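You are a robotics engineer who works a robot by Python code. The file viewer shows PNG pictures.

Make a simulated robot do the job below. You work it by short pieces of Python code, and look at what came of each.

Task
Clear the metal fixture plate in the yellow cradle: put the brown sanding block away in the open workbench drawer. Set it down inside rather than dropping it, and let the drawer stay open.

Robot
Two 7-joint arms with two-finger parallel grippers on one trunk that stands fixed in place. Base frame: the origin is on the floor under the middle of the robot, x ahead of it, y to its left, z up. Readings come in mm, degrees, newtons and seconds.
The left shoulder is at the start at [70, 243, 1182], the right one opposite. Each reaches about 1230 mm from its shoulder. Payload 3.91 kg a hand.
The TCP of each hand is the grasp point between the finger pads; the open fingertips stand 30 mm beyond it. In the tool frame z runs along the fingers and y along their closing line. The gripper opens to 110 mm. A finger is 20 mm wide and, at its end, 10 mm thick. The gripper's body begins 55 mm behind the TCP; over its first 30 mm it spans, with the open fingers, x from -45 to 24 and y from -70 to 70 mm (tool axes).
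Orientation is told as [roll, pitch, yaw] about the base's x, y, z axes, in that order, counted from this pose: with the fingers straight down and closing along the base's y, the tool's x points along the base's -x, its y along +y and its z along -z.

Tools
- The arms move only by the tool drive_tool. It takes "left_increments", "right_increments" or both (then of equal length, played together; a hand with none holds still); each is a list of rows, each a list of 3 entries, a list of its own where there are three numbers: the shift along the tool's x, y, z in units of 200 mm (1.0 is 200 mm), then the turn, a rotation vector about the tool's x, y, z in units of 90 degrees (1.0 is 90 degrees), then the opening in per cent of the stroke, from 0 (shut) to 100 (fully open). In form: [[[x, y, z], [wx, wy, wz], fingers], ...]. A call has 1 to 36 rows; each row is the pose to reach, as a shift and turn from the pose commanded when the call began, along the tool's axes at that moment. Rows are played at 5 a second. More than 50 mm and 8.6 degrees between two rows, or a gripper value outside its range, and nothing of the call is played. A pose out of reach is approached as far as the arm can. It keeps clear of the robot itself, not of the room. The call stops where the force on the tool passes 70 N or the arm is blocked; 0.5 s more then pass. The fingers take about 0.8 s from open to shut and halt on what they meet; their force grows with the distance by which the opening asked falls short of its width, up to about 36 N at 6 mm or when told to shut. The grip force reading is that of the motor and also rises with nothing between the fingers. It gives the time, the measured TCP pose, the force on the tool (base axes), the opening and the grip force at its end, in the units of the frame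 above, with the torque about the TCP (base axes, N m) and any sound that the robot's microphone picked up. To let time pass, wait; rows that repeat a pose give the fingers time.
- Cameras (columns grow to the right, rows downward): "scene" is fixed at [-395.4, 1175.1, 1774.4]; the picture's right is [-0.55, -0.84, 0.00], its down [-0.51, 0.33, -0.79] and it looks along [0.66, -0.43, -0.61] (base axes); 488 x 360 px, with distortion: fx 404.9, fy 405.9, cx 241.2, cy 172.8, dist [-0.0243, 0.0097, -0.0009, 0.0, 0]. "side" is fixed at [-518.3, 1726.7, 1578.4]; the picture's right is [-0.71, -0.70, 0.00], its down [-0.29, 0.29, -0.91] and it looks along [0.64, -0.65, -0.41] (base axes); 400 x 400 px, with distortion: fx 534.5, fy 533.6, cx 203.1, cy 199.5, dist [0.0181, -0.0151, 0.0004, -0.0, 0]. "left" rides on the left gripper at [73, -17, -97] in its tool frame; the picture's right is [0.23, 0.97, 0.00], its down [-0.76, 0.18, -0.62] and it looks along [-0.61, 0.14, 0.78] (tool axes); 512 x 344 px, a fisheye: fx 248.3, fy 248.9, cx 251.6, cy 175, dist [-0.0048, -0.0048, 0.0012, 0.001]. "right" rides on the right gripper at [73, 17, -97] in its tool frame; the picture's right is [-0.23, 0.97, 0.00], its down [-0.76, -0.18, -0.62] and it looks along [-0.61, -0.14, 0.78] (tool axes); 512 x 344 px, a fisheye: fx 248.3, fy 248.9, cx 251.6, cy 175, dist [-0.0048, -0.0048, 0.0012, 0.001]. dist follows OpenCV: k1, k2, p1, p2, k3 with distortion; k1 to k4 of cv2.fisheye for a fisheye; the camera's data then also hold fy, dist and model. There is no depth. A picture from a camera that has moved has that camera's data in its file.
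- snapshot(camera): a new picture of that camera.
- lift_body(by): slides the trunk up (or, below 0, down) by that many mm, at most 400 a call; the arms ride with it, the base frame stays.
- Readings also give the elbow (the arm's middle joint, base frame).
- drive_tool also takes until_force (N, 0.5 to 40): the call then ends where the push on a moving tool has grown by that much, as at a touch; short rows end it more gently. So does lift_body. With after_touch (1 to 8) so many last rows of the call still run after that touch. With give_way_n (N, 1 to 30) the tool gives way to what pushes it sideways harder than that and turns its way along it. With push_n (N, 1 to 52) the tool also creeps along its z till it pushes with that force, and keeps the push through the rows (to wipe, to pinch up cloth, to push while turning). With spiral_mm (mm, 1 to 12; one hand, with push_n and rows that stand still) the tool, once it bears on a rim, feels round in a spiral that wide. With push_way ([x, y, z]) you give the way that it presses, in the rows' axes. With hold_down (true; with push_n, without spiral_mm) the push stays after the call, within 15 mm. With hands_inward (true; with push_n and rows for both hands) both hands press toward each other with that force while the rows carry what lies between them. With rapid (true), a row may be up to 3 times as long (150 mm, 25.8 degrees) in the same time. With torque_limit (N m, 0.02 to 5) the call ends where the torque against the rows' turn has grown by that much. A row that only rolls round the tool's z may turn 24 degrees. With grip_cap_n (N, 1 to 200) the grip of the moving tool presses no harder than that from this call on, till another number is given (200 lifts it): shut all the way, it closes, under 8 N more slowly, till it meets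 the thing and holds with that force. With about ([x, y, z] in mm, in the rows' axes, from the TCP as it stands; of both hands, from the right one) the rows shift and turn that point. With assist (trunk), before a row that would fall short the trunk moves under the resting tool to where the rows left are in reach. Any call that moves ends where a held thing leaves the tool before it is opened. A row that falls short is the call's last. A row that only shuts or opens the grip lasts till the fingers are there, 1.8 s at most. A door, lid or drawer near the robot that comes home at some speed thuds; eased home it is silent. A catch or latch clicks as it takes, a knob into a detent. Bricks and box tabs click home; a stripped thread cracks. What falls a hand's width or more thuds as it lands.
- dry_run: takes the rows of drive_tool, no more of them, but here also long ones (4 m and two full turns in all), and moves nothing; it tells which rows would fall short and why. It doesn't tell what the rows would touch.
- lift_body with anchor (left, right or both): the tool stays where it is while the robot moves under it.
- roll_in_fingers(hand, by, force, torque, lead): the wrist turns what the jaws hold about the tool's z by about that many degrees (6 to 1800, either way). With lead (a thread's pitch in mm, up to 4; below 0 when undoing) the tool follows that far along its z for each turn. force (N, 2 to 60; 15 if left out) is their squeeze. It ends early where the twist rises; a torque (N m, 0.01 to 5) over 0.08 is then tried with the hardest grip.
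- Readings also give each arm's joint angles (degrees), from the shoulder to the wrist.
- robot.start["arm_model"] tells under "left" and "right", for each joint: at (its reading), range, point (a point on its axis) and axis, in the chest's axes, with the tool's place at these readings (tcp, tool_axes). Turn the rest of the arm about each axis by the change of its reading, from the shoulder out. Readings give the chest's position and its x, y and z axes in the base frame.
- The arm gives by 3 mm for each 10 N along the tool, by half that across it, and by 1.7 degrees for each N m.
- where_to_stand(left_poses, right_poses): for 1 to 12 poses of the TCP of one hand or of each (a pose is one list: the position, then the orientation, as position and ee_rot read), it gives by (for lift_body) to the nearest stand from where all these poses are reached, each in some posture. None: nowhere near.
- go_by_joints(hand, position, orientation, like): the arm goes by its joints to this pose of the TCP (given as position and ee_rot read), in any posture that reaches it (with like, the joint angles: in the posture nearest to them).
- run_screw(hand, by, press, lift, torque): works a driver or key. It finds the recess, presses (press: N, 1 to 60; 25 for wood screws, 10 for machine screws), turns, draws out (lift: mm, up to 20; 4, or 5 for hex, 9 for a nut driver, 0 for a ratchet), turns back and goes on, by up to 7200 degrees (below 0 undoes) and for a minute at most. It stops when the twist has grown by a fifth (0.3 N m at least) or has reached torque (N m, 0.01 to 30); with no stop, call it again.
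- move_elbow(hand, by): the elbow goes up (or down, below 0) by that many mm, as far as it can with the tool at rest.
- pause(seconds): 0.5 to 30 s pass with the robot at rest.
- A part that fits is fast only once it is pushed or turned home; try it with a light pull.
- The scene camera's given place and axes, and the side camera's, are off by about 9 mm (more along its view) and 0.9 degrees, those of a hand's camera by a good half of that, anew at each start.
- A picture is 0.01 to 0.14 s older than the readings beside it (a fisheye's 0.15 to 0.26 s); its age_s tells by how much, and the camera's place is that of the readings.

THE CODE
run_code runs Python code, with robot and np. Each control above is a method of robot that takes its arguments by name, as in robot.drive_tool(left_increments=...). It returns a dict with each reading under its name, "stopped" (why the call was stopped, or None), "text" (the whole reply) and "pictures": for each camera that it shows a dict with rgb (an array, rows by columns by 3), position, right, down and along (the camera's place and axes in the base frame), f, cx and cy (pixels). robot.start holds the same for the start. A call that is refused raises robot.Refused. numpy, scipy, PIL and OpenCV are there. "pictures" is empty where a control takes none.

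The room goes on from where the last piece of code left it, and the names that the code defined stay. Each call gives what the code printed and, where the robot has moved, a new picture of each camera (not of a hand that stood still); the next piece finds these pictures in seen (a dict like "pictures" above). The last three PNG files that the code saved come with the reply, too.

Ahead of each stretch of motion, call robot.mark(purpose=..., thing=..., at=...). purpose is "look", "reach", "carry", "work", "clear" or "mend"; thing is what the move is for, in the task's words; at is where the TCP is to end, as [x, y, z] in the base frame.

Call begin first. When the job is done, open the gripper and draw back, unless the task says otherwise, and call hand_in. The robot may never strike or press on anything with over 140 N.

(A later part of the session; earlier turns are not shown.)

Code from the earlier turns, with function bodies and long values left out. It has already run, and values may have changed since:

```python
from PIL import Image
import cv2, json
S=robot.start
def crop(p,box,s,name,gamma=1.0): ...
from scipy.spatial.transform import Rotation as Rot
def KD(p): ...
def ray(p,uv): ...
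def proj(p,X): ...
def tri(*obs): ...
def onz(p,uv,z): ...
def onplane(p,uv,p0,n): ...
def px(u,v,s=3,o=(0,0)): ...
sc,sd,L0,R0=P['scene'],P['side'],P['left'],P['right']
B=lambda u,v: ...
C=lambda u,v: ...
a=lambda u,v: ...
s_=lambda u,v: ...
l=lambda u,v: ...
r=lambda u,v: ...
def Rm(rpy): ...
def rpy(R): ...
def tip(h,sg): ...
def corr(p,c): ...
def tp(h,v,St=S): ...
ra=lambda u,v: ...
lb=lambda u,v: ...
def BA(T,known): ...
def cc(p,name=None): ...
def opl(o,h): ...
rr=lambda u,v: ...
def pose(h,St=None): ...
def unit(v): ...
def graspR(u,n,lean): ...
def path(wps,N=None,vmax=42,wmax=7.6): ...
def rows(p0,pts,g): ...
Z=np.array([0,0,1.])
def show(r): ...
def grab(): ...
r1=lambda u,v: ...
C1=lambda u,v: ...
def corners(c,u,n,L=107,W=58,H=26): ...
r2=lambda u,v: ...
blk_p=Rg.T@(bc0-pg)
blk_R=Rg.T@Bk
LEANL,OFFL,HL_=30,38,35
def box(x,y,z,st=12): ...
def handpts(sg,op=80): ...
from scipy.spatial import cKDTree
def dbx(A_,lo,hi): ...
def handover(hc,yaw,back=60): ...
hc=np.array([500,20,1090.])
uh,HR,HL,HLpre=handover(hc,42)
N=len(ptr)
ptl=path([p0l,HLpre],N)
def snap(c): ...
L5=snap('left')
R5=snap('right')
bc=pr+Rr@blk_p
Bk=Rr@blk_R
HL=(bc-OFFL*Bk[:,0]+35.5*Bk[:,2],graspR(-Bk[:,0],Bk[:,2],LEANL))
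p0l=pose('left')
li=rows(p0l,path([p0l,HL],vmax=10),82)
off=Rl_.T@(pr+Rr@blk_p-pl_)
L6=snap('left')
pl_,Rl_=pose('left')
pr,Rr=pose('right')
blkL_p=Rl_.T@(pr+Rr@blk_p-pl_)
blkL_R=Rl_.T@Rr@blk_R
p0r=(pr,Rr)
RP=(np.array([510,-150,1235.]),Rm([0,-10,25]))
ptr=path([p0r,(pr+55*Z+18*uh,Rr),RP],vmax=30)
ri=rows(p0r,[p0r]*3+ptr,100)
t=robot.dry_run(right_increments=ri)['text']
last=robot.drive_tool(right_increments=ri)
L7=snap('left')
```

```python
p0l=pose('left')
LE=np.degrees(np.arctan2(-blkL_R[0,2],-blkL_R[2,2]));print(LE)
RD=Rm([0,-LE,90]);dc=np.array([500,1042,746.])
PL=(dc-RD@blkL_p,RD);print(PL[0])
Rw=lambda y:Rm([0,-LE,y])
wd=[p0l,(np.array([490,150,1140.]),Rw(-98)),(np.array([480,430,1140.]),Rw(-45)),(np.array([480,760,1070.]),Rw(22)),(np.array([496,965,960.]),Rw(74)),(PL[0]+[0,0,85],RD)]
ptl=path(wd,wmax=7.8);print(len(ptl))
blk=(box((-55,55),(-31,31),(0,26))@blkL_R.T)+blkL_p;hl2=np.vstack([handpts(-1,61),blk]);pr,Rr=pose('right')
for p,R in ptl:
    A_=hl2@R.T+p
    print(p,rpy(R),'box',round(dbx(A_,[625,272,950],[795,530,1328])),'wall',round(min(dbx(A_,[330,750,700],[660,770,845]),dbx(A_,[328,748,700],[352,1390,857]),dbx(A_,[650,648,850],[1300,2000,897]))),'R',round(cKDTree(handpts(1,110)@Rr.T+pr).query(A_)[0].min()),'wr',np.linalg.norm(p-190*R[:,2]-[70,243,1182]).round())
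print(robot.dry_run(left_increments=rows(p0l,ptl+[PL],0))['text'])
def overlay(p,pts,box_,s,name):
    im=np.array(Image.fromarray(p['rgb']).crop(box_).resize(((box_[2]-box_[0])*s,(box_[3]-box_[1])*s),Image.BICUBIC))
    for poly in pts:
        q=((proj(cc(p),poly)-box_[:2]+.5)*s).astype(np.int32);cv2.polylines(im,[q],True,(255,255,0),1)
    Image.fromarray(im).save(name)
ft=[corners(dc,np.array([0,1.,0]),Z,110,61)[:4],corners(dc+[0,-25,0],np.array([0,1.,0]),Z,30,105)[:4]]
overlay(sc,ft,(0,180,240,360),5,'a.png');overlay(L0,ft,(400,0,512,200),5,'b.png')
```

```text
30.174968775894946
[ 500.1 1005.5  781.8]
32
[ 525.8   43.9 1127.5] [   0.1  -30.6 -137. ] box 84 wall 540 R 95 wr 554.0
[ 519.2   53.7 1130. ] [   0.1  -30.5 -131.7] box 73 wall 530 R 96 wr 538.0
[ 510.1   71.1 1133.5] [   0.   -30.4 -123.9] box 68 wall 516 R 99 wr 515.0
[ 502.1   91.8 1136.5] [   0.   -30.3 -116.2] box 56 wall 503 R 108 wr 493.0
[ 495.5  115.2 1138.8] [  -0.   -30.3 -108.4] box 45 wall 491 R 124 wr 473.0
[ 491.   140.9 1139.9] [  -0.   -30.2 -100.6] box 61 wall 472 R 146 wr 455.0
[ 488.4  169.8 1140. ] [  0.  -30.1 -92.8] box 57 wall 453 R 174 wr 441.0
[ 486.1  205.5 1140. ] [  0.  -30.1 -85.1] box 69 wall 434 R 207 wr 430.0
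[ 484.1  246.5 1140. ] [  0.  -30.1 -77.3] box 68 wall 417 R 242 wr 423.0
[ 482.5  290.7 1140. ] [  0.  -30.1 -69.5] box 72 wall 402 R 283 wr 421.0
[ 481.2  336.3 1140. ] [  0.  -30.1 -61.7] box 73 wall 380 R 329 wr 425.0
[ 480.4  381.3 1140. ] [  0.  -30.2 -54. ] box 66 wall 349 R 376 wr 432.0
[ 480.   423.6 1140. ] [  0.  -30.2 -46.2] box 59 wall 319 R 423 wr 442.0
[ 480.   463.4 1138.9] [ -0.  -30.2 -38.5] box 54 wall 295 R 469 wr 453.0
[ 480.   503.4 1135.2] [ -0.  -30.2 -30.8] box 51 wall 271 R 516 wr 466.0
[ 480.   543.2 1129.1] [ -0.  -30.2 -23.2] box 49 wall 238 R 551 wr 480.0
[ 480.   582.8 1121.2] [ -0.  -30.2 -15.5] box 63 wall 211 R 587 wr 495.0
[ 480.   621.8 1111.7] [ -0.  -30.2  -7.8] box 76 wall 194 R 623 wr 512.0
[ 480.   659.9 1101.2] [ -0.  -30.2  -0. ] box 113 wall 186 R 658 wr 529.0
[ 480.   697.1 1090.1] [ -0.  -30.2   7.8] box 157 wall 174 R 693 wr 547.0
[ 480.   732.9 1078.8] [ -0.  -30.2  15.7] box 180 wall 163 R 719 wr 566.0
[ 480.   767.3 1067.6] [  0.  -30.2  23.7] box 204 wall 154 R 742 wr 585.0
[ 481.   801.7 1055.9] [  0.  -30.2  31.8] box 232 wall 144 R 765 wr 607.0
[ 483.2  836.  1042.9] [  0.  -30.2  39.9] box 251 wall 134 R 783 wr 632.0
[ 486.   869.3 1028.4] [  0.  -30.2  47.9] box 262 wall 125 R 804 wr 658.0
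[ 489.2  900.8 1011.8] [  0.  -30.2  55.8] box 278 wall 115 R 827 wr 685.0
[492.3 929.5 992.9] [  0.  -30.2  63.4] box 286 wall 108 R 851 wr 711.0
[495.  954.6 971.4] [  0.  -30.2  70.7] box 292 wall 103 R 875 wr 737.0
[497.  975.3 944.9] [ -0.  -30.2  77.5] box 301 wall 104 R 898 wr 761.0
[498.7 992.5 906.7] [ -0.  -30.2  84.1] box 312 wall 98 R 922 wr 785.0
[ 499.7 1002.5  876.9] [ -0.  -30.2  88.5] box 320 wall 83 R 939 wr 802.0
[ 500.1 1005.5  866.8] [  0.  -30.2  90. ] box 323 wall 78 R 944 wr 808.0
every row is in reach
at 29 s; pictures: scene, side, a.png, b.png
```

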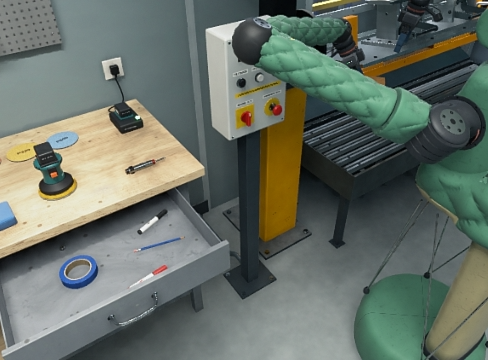

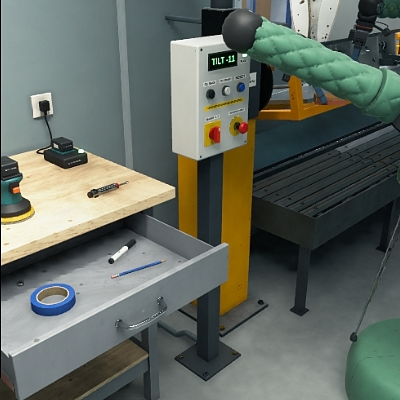

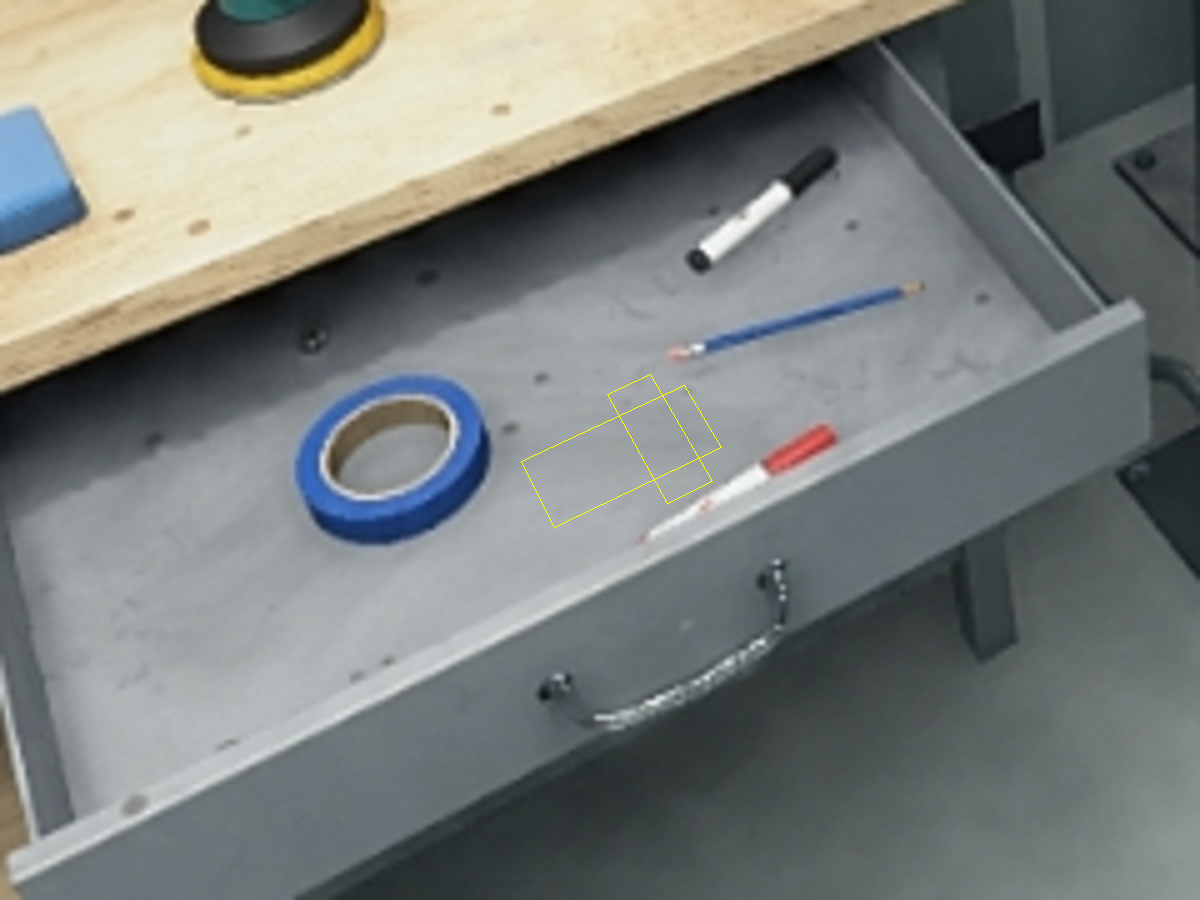

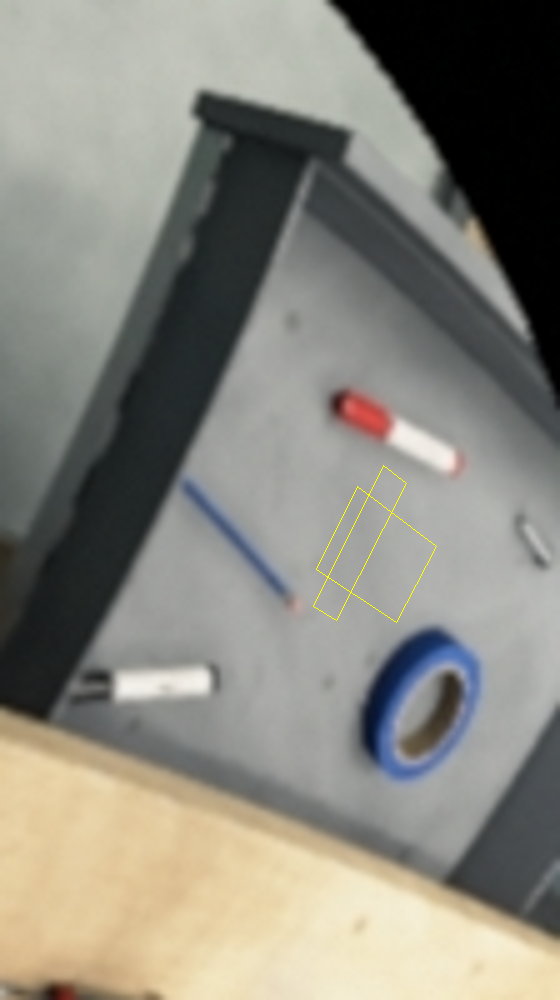

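```python
dc=np.array([501,1047,746.]);PL=(dc-RD@blkL_p,RD)
wd[-1]=(PL[0]+[0,0,60],RD)
ptl=path(wd,wmax=7.8);li=rows(p0l,ptl,0)
t=robot.dry_run(left_increments=li)['text'];print(len(li),t);assert 'every row' in t
robot.mark(purpose='carry',thing='brown sanding block',at=PL[0].tolist())
last=robot.drive_tool(left_increments=li);show(last);S8=last
```

```text
33 every row is in reach
stopped None
clock 36.0
left_position [498.0, 1011.2, 838.4]
left_ee_rot [-0.1, -30.0, 90.0]
left_ft_force [0.3, -0.4, -1.1]
left_moment [-0.03, -0.06, 0.01]
left_width 61.3
left_gripper_force 27.3
left_joint angles [-25.7, 67.9, 31.4, 86.2, 40.9, -84.2, 76.0]
left_elbow [18.9, 751.1, 1000.1]
right_position [511.2, -145.9, 1233.8]
right_ee_rot [-0.1, -10.1, 25.3]
right_ft_force [-0.4, -0.3, -0.3]
right_moment [0.02, -0.02, 0.04]
right_width 109.7
right_gripper_force 0.1
right_joint angles [122.0, 52.9, -91.0, 134.0, -67.9, 88.4, -123.3]
right_elbow [372.5, -653.2, 1369.2]
left joints allow a turn about the tool's z of [260.0, -190.0]
trunk travel left (down, up) [-627.0, 313.0]
chest position [5.8, 3.1, 1180.9]
at 36 s; pictures: scene, left, side
```

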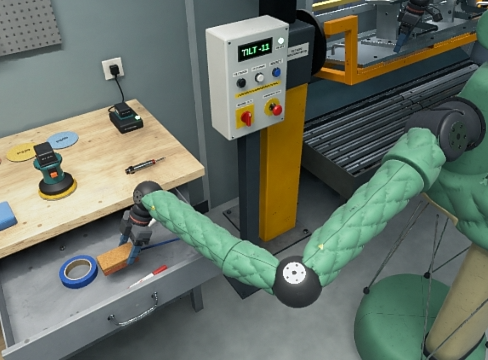

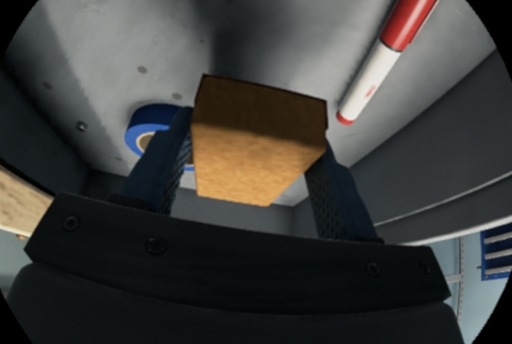

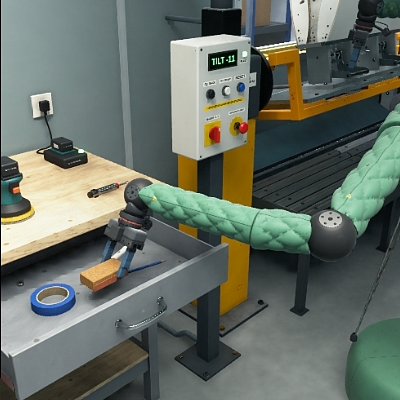

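```python
V8=grab();L8=V8['left']
AM=S['arm_model']['left']
def fk(q,St):
    Rc=np.eye(3);t=np.zeros(3);pts=[]
    for i in range(7):
        ax=np.array(AM['axis'][i]);pt=np.array(AM['point'][i]);pts.append(Rc@pt+t)
        Ri=Rot.from_rotvec(unit(ax)*np.radians(q[i]-AM['at'][i])).as_matrix();t=t+Rc@(pt-Ri@pt);Rc=Rc@Ri
    pts.append(Rc@np.array(AM['tcp'])+t);Cx=np.array(St['chest axes']).T
    return np.array(pts)@Cx.T+St['chest position'],Cx@Rc@np.array(AM['tool_axes']).T
q=np.array(last['left_joint angles']);F0,Ro=fk(q,last);print(F0)
J=np.zeros((6,7))
for i in range(7):
    d=np.zeros(7);d[i]=.1;F,R_=fk(q+d,last);J[:,i]=np.r_[F[-1]-F0[-1],Rot.from_matrix(R_@Ro.T).as_rotvec()*500]/.1
dq=np.linalg.pinv(J)@[0,0,-57,0,0,0];F,_=fk(q+dq,last);print(dq,F)
for G in(F0,F): s=(340-G[4,0])/(G[5,0]-G[4,0]);print('forearm over front',G[4]+s*(G[5]-G[4]))
a5=lambda u,v:(cc(sc),px(u,v,5,(0,180)))
for o1,uv in ((a5(542,378),(142.5,69.5)),(a5(510,428),(176.5,96)),(a5(312,340),(82,126)),(a5(427,277),(47,85.5))): print(*tri(o1,(cc(L8),uv)))
print('marker',onz(cc(L8),(345,119),754),onz(cc(L8),(392,42),754),onz(cc(L8),(418,0),754))
ft=[corners(dc,np.array([0,1.,0]),Z,110,61)[:4],corners(dc+[0,-25,0],np.array([0,1.,0]),Z,30,105)[:4]]
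overlay(L8,ft,(0,0,512,260),3,'a.png');crop(V8['side'],(20,160,370,350),4,'b.png')
```

```text
[[  66.   157.2 1181.6]
 [  66.   243.8 1181.4]
 [  39.7  394.  1126.2]
 [  14.6  751.9  999.6]
 [ 160.4  826.8  993.9]
 [ 488.1  914.  1008.9]
 [ 488.7  941.6  961.3]
 [ 490.3 1009.2  844.6]]
[ 1.4 -1.1 -5.7 -2.1 -1.1  4.6  1.9] [[  66.   157.2 1181.6]
 [  66.   243.8 1181.4]
 [  39.9  392.8 1122.9]
 [  15.5  746.9  986.1]
 [ 159.6  822.5  966.1]
 [ 486.7  912.4  952. ]
 [ 487.4  940.   904.4]
 [ 489.1 1007.5  787.7]]
forearm over front [ 340.   874.6 1002.1]
forearm over front [340.  872.1 958.4]
[ 594.8 1062.6  742.1] [1.2 1.2]
[ 565.6 1094.3  742. ] [1. 1.]
[ 712.2 1181.5  745.3] [0.7 0.7]
[ 729.9 1098.3  742.1] [1.1 1.1]
marker [ 415.5 1061.3  754. ] [427.7 972.8 754. ] [430.9 938.2 754. ]
at 36 s; pictures: a.png, b.png
```

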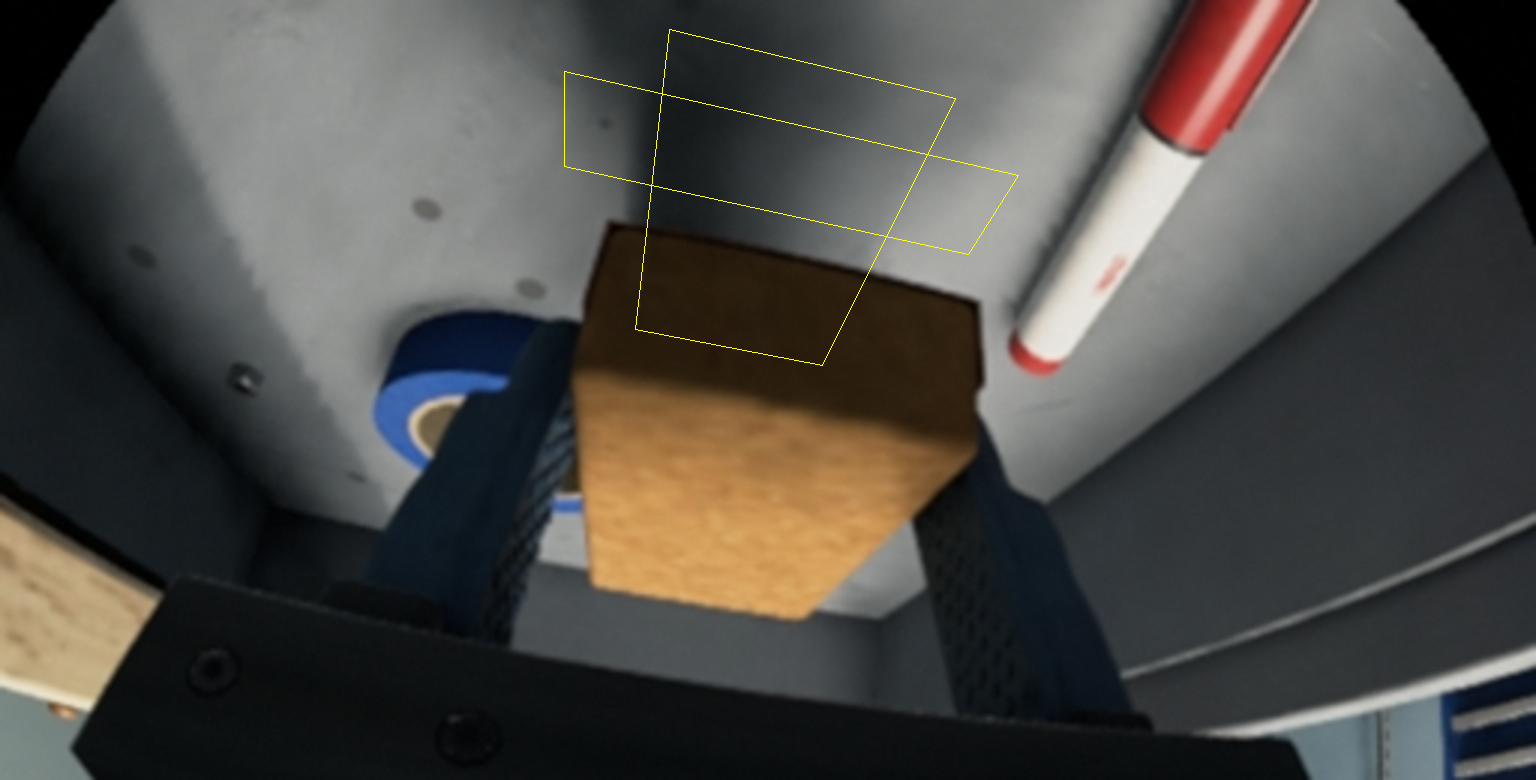

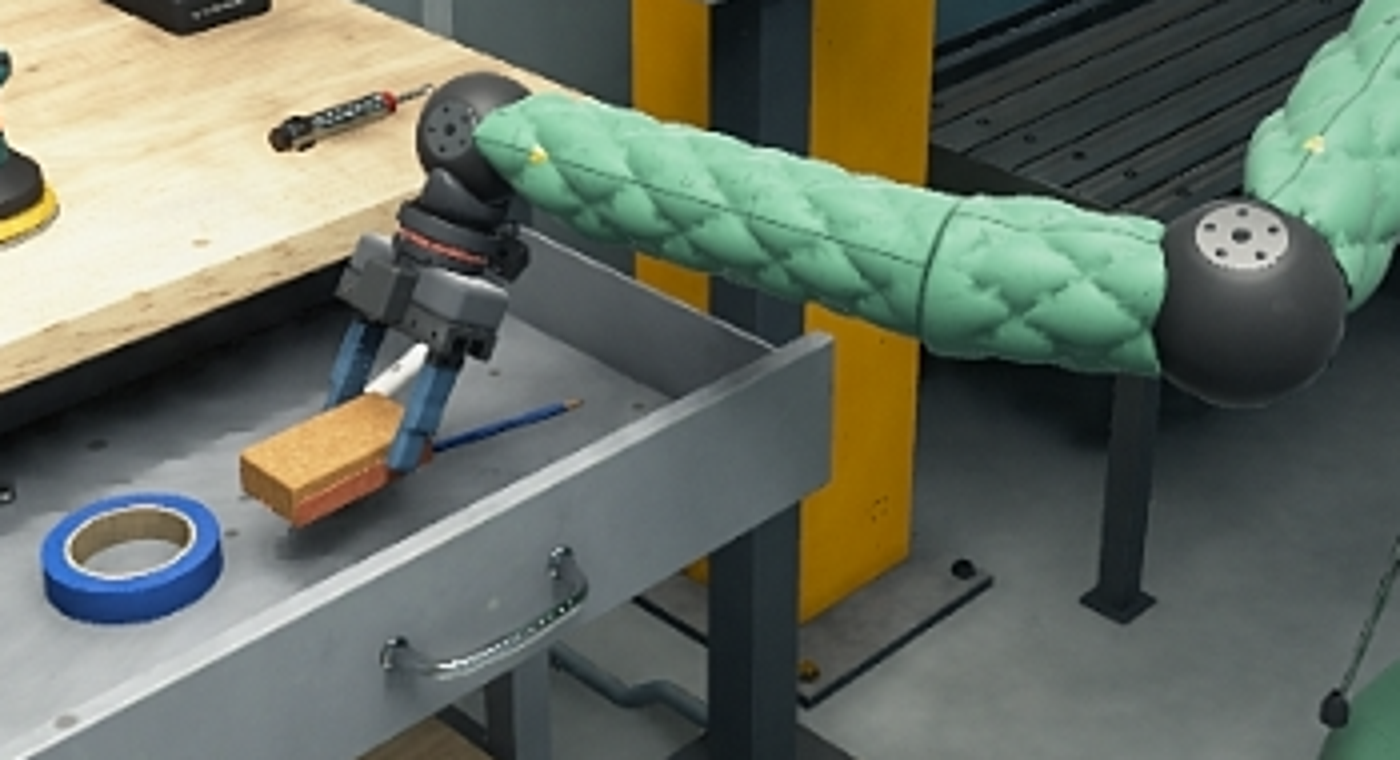

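```python
p0l=pose('left');zt=742+35.8
zs=list(np.arange(p0l[0][2]-5,zt+7,-5))+list(np.arange(zt+5.5,zt-7,-1.5))
pts=[(np.array([498+min(1,i/6)*1.5,1011,z]),RD) for i,z in enumerate(zs)]
robot.mark(purpose='carry',thing='brown sanding block',at=[499.5,1011,zt])
last=robot.drive_tool(left_increments=rows(p0l,pts,0),until_force=3);show(last);S9=last
pl_,Rl_=pose('left');print(pl_+Rl_@blkL_p)
```

```text
stopped stopped in row 13 (left hand): the force on the tool changed by as much as was asked; the commanded pose now lies on the row's line, as far along as the tool got
clock 39.1
left_position [498.8, 1011.1, 783.7]
left_ee_rot [-0.1, -29.9, 90.5]
left_ft_force [0.0, 0.5, -0.6]
left_moment [-0.02, 0.01, 0.01]
left_width 61.3
left_gripper_force 27.0
left_joint angles [-23.2, 67.0, 25.0, 83.5, 39.7, -80.1, 78.2]
left_elbow [22.5, 744.2, 989.2]
right_position [511.3, -145.4, 1233.8]
right_ee_rot [-0.1, -10.1, 25.3]
right_ft_force [0.2, -0.3, 0.8]
right_moment [0.0, 0.01, -0.02]
right_width 109.7
right_gripper_force 0.0
right_joint angles [122.0, 52.9, -91.0, 134.1, -67.9, 88.4, -123.3]
right_elbow [375.1, -647.8, 1368.9]
left joints allow a turn about the tool's z of [260.0, -190.0]
trunk travel left (down, up) [-628.0, 312.0]
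chest position [5.9, 3.3, 1181.2]
stopped in row 13 (left hand) the force on the tool changed by as much as was asked; the commanded pose now lies on the row's line, as far along as the tool got
[ 498.5 1047.4  747.7]
at 39 s; pictures: scene, left, side
```

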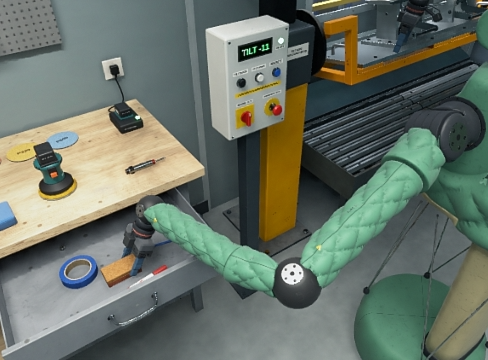

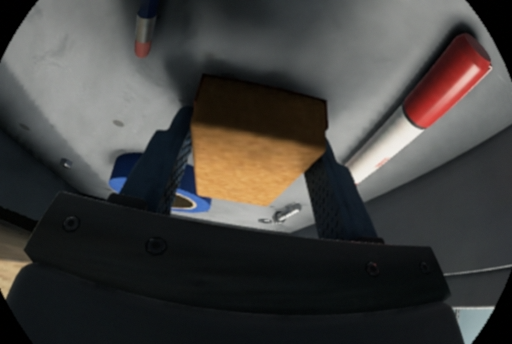

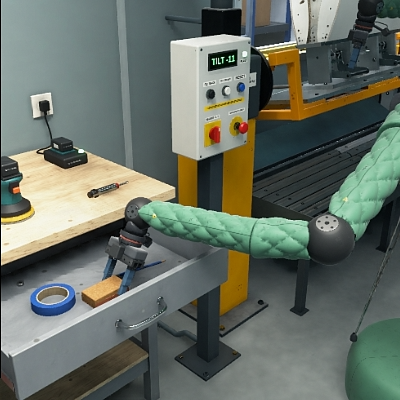

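```python
V9=grab();L9=snap('left')
r_=robot.pause(seconds=0.5);print(r_['left_position'],r_.get('left_mean force'),r_['left_ft_force'],r_['left_moment'])
def blob(p,uv,r=7):
    g=p['rgb'].astype(float).mean(2);u,v=int(round(uv[0])),int(round(uv[1]));w=g[v-r:v+r+1,u-r:u+r+1];d=np.median(w)-w;d=np.clip(d-0.5*d.max(),0,None)
    yy,xx=np.mgrid[-r:r+1,-r:r+1];return (u+(d*xx).sum()/d.sum(),v+(d*yy).sum()/d.sum())
b8,b9=blob(L8,(142.5,69.5)),blob(L9,(118,123));print(b8,b9,*tri((cc(L8),b8),(cc(L9),b9)),*tri(a5(542,378),(cc(L9),b9)))
crop(L9,(0,0,512,260),3,'a.png',0.7);crop(V9['side'],(60,220,180,330),10,'b.png');crop(V9['scene'],(80,210,190,300),10,'c.png')
```

```text
[498.9, 1012.3, 783.2] [0.68, 0.12, -0.61] [0.1, -0.2, -1.3] [-0.04, -0.03, -0.06]
(np.float64(141.99306447469817), np.float64(69.38350886206011)) (np.float64(117.96703296703296), np.float64(122.93772893772893)) [ 594.1 1059.7  745.8] [0.3 0.3] [ 594.1 1062.5  743.4] [1.5 1.5]
at 40 s; pictures: scene, side, a.png, b.png, c.png
```

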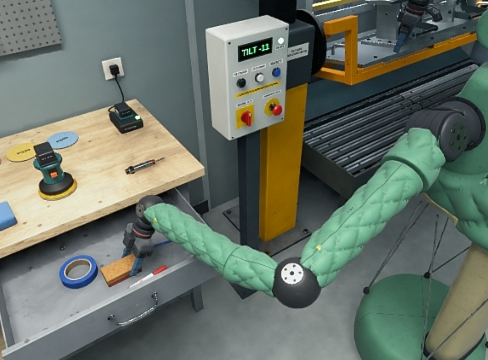

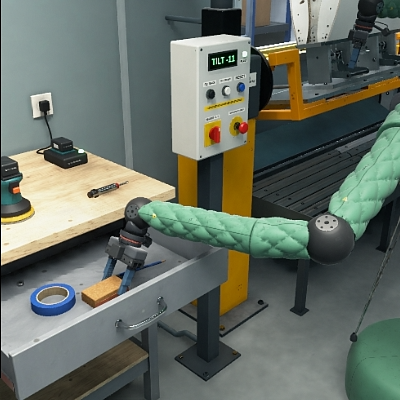

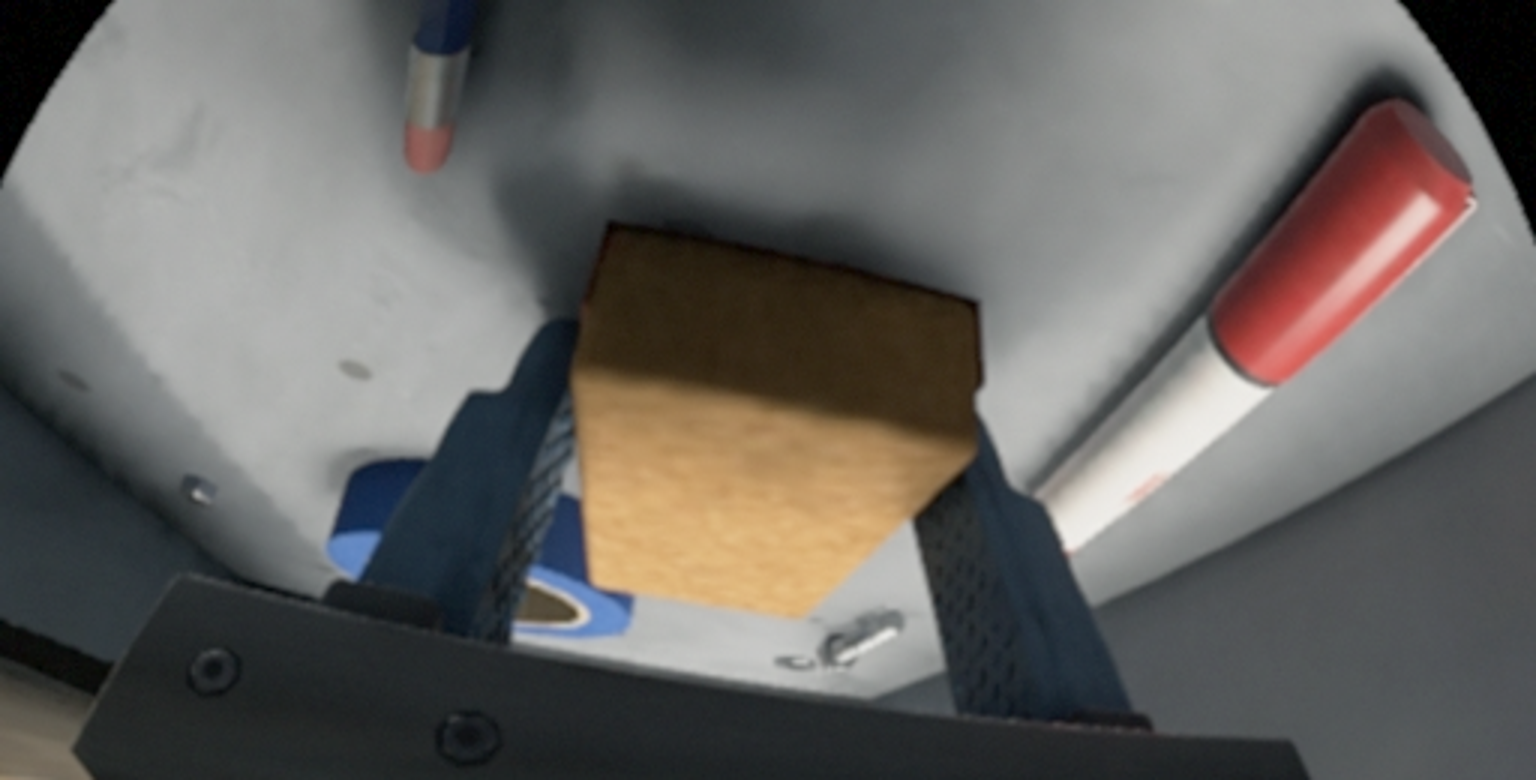

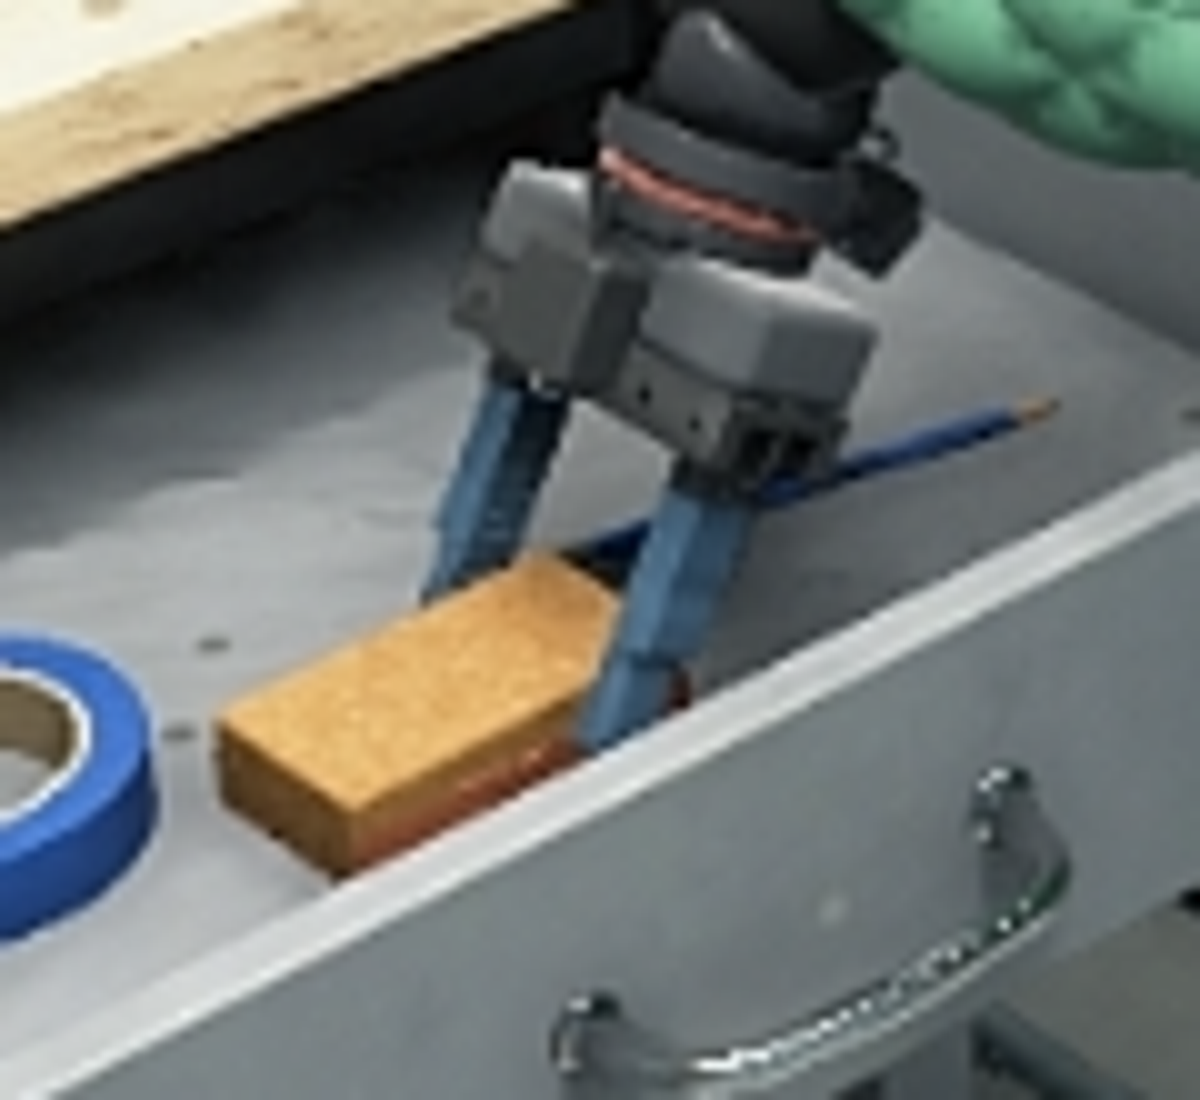

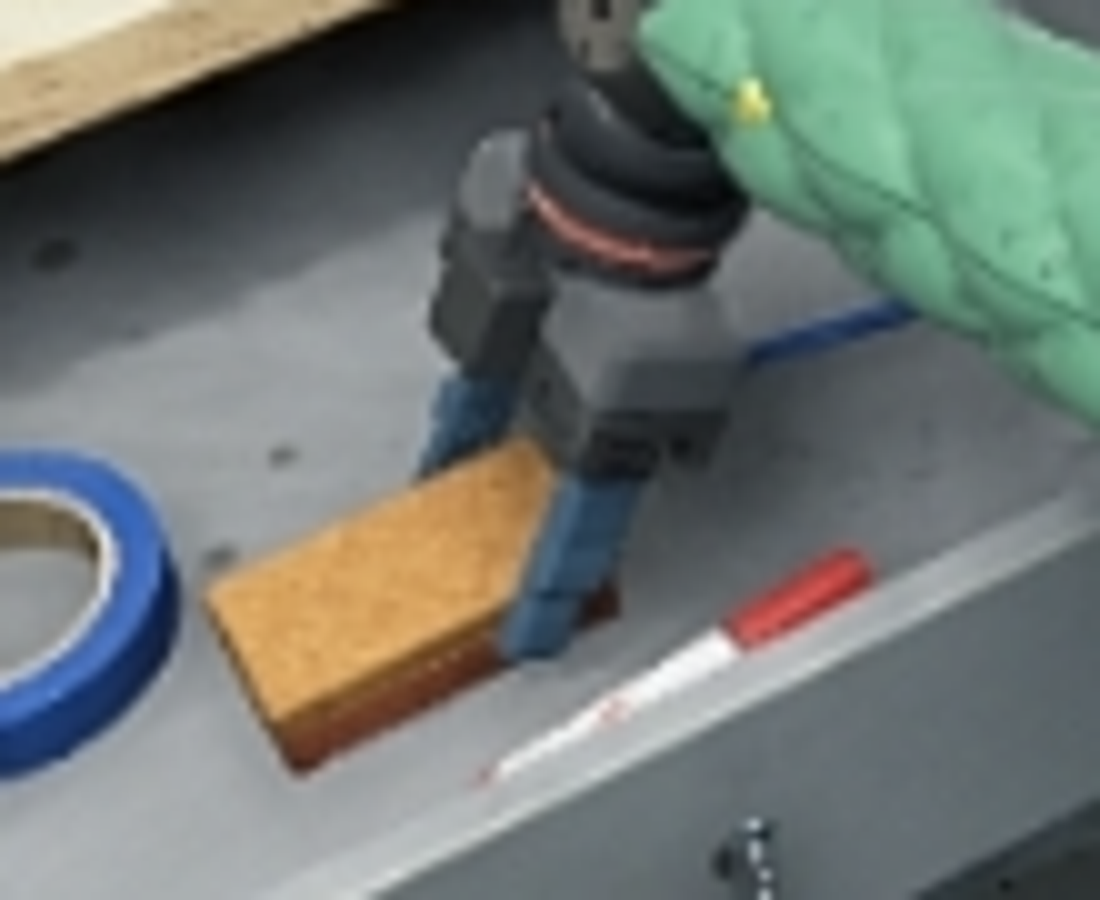

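```python
last=r_;p0l=pose('left')
pts=[(p0l[0]-d*Z,p0l[1]) for d in(0.7,1.4,2.0)]
robot.mark(purpose='carry',thing='brown sanding block',at=pts[-1][0].tolist())
last=robot.drive_tool(left_increments=rows(p0l,pts,0))
print(last['stopped'],last['left_position'],last['left_ft_force'],last['left_moment'])
if last['left_ft_force'][2]>0.8:
    p0l=pose('left');END=(np.array([470,960,1010.]),Rm([0,-18,90]))
    up=path([p0l,(p0l[0]+[0,-8,60],p0l[1]),END],vmax=28)
    g=[70]*3+[70 if p[2]<p0l[0][2]+45 else 100 for p,R in up]
    li=rows(p0l,[p0l]*3+up,g)
    t=robot.dry_run(left_increments=li)['text'];print(t);assert 'every row' in t
    robot.mark(purpose='clear',thing='brown sanding block',at=END[0].tolist())
    last=robot.drive_tool(left_increments=li)
show(last)
```

```text
None [500.0, 1011.2, 782.8] [0.1, 1.3, 2.5] [0.21, 0.12, 0.0]
every row is in reach
stopped None
clock 43.8
left_position [470.2, 960.3, 1009.6]
left_ee_rot [0.0, -17.9, 90.0]
left_ft_force [0.2, -0.1, 0.0]
left_moment [0.03, -0.01, 0.02]
left_width 109.8
left_gripper_force 0.1
left_joint angles [-25.7, 68.5, 49.9, 93.9, 52.6, -107.0, 70.3]
left_elbow [15.0, 757.7, 1017.0]
right_position [511.6, -145.6, 1233.7]
right_ee_rot [-0.1, -10.1, 25.3]
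right_ft_force [0.6, 0.3, -0.5]
right_moment [-0.03, 0.02, 0.01]
right_width 109.7
right_gripper_force 0.1
right_joint angles [122.0, 52.9, -91.0, 134.0, -67.8, 88.4, -123.4]
right_elbow [370.9, -648.5, 1369.5]
left joints allow a turn about the tool's z of [250.0, -110.0]
trunk travel left (down, up) [-628.0, 312.0]
chest position [5.8, 3.0, 1180.5]
at 44 s; pictures: scene, left, side
```

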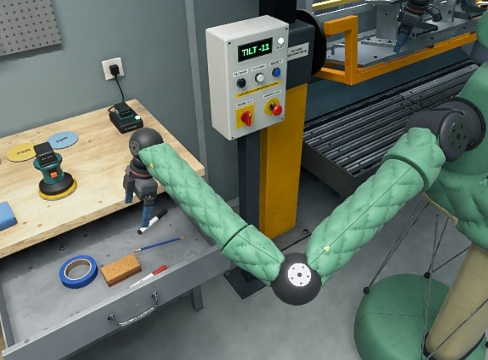

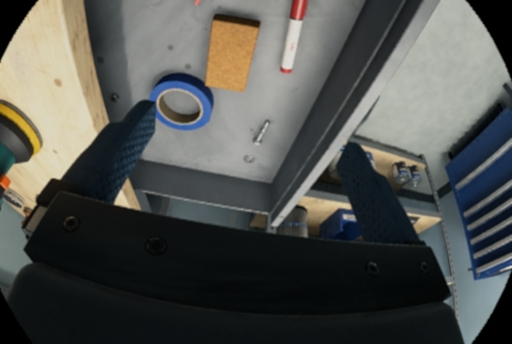

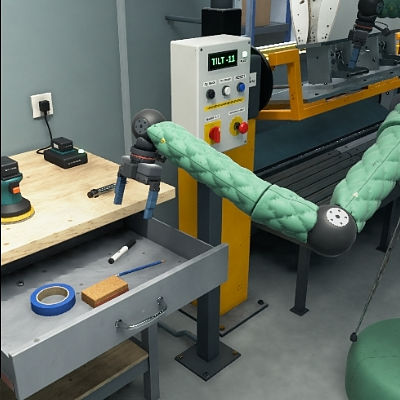

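```python
VF=grab()
crop(np.hstack([sc['rgb'],VF['scene']['rgb']]),(0,0,976,360),2,'a.png')
crop(np.hstack([sd['rgb'],VF['side']['rgb']]),(0,0,800,400),2,'b.png')
```

```text
at 44 s; pictures: a.png, b.png
```

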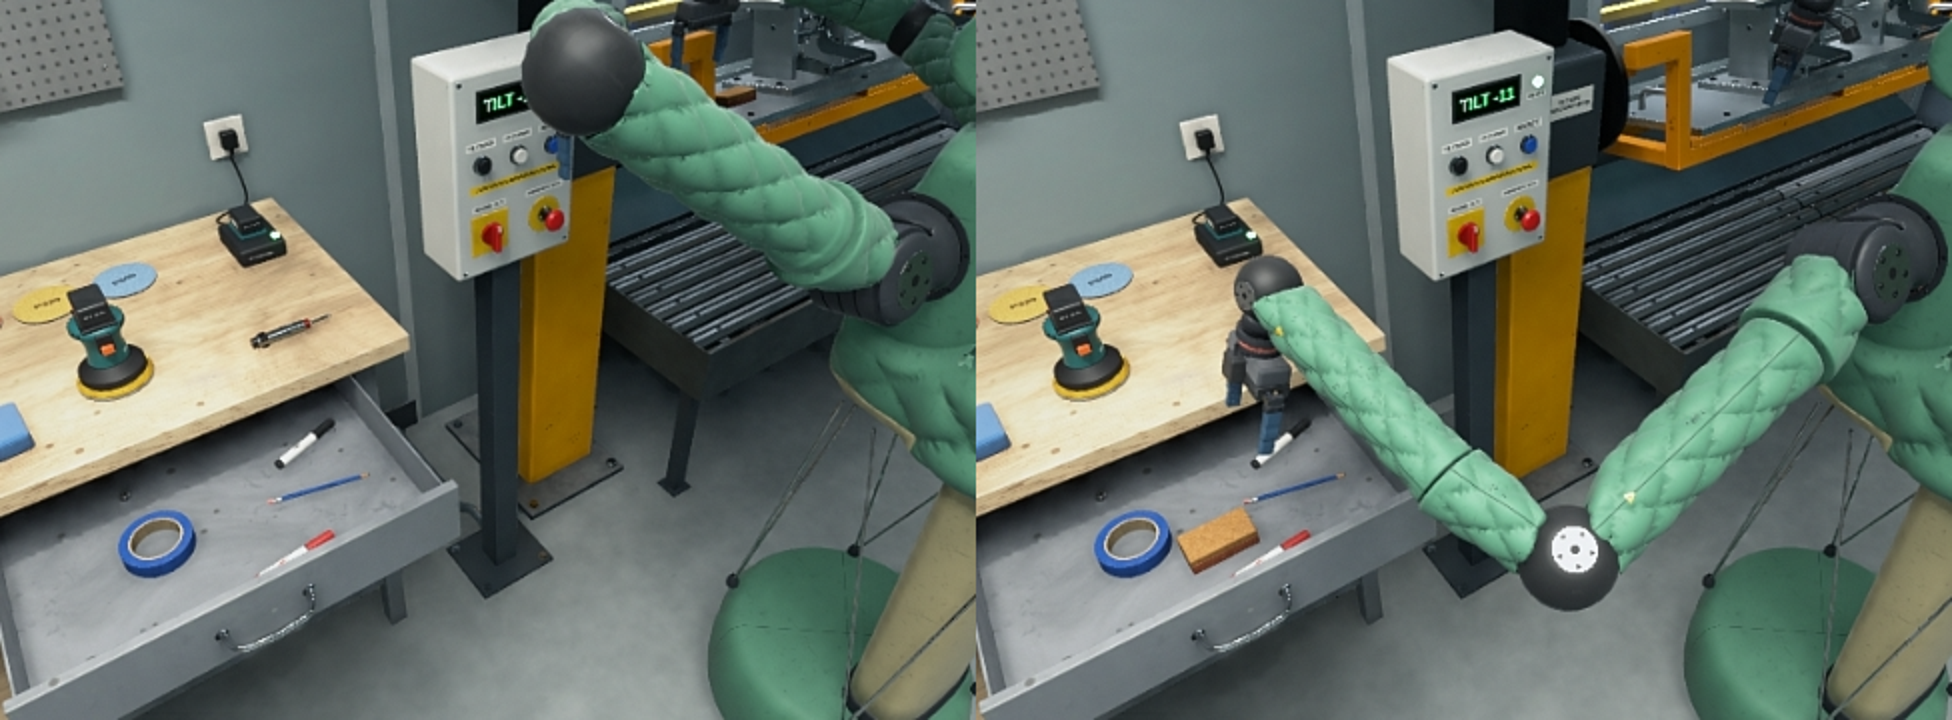

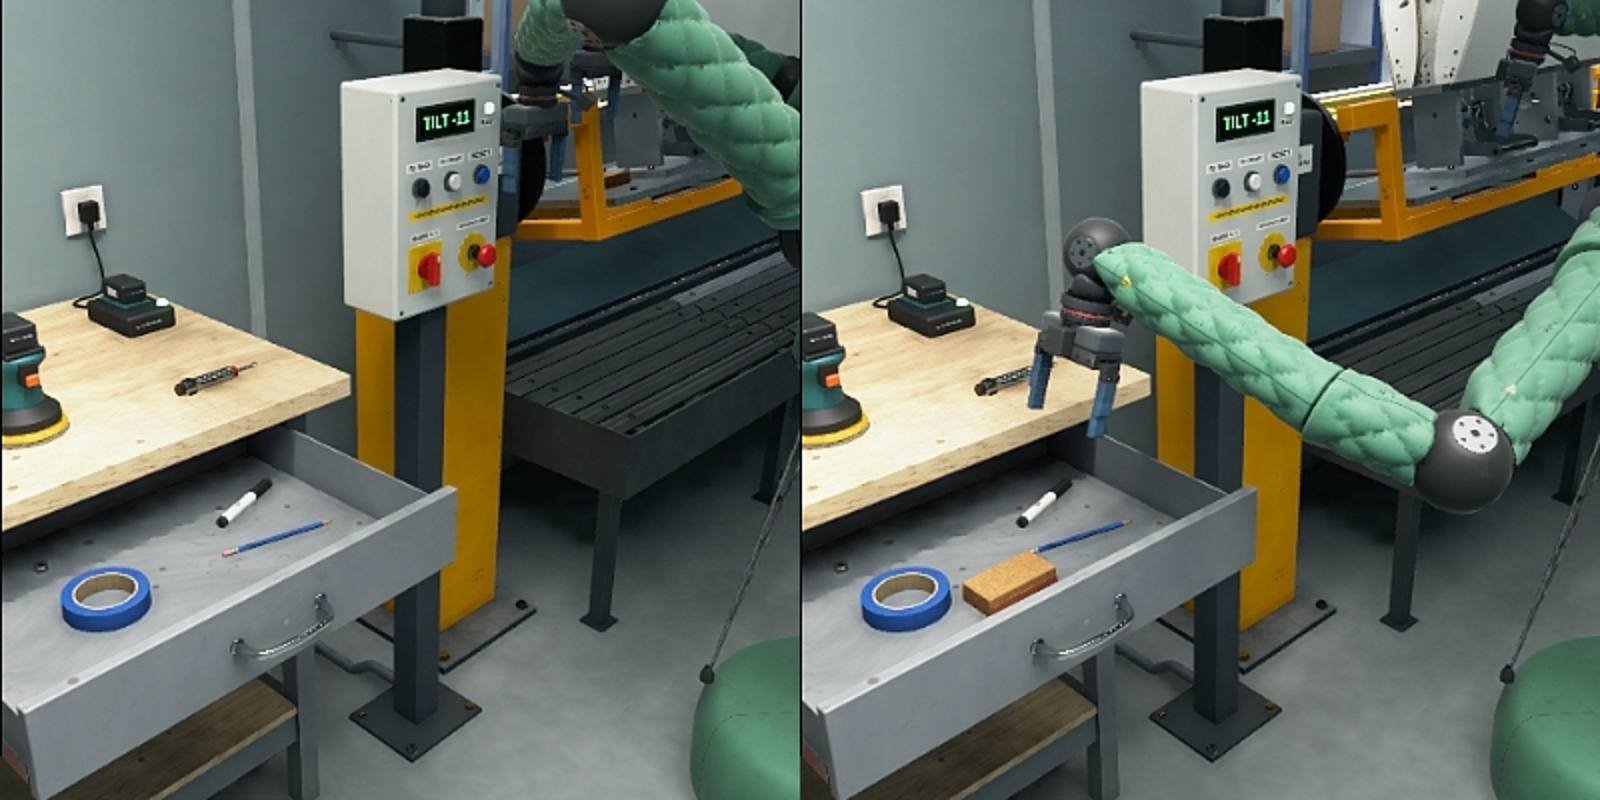

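Request:
hand_in()

```text
Handed in.
```

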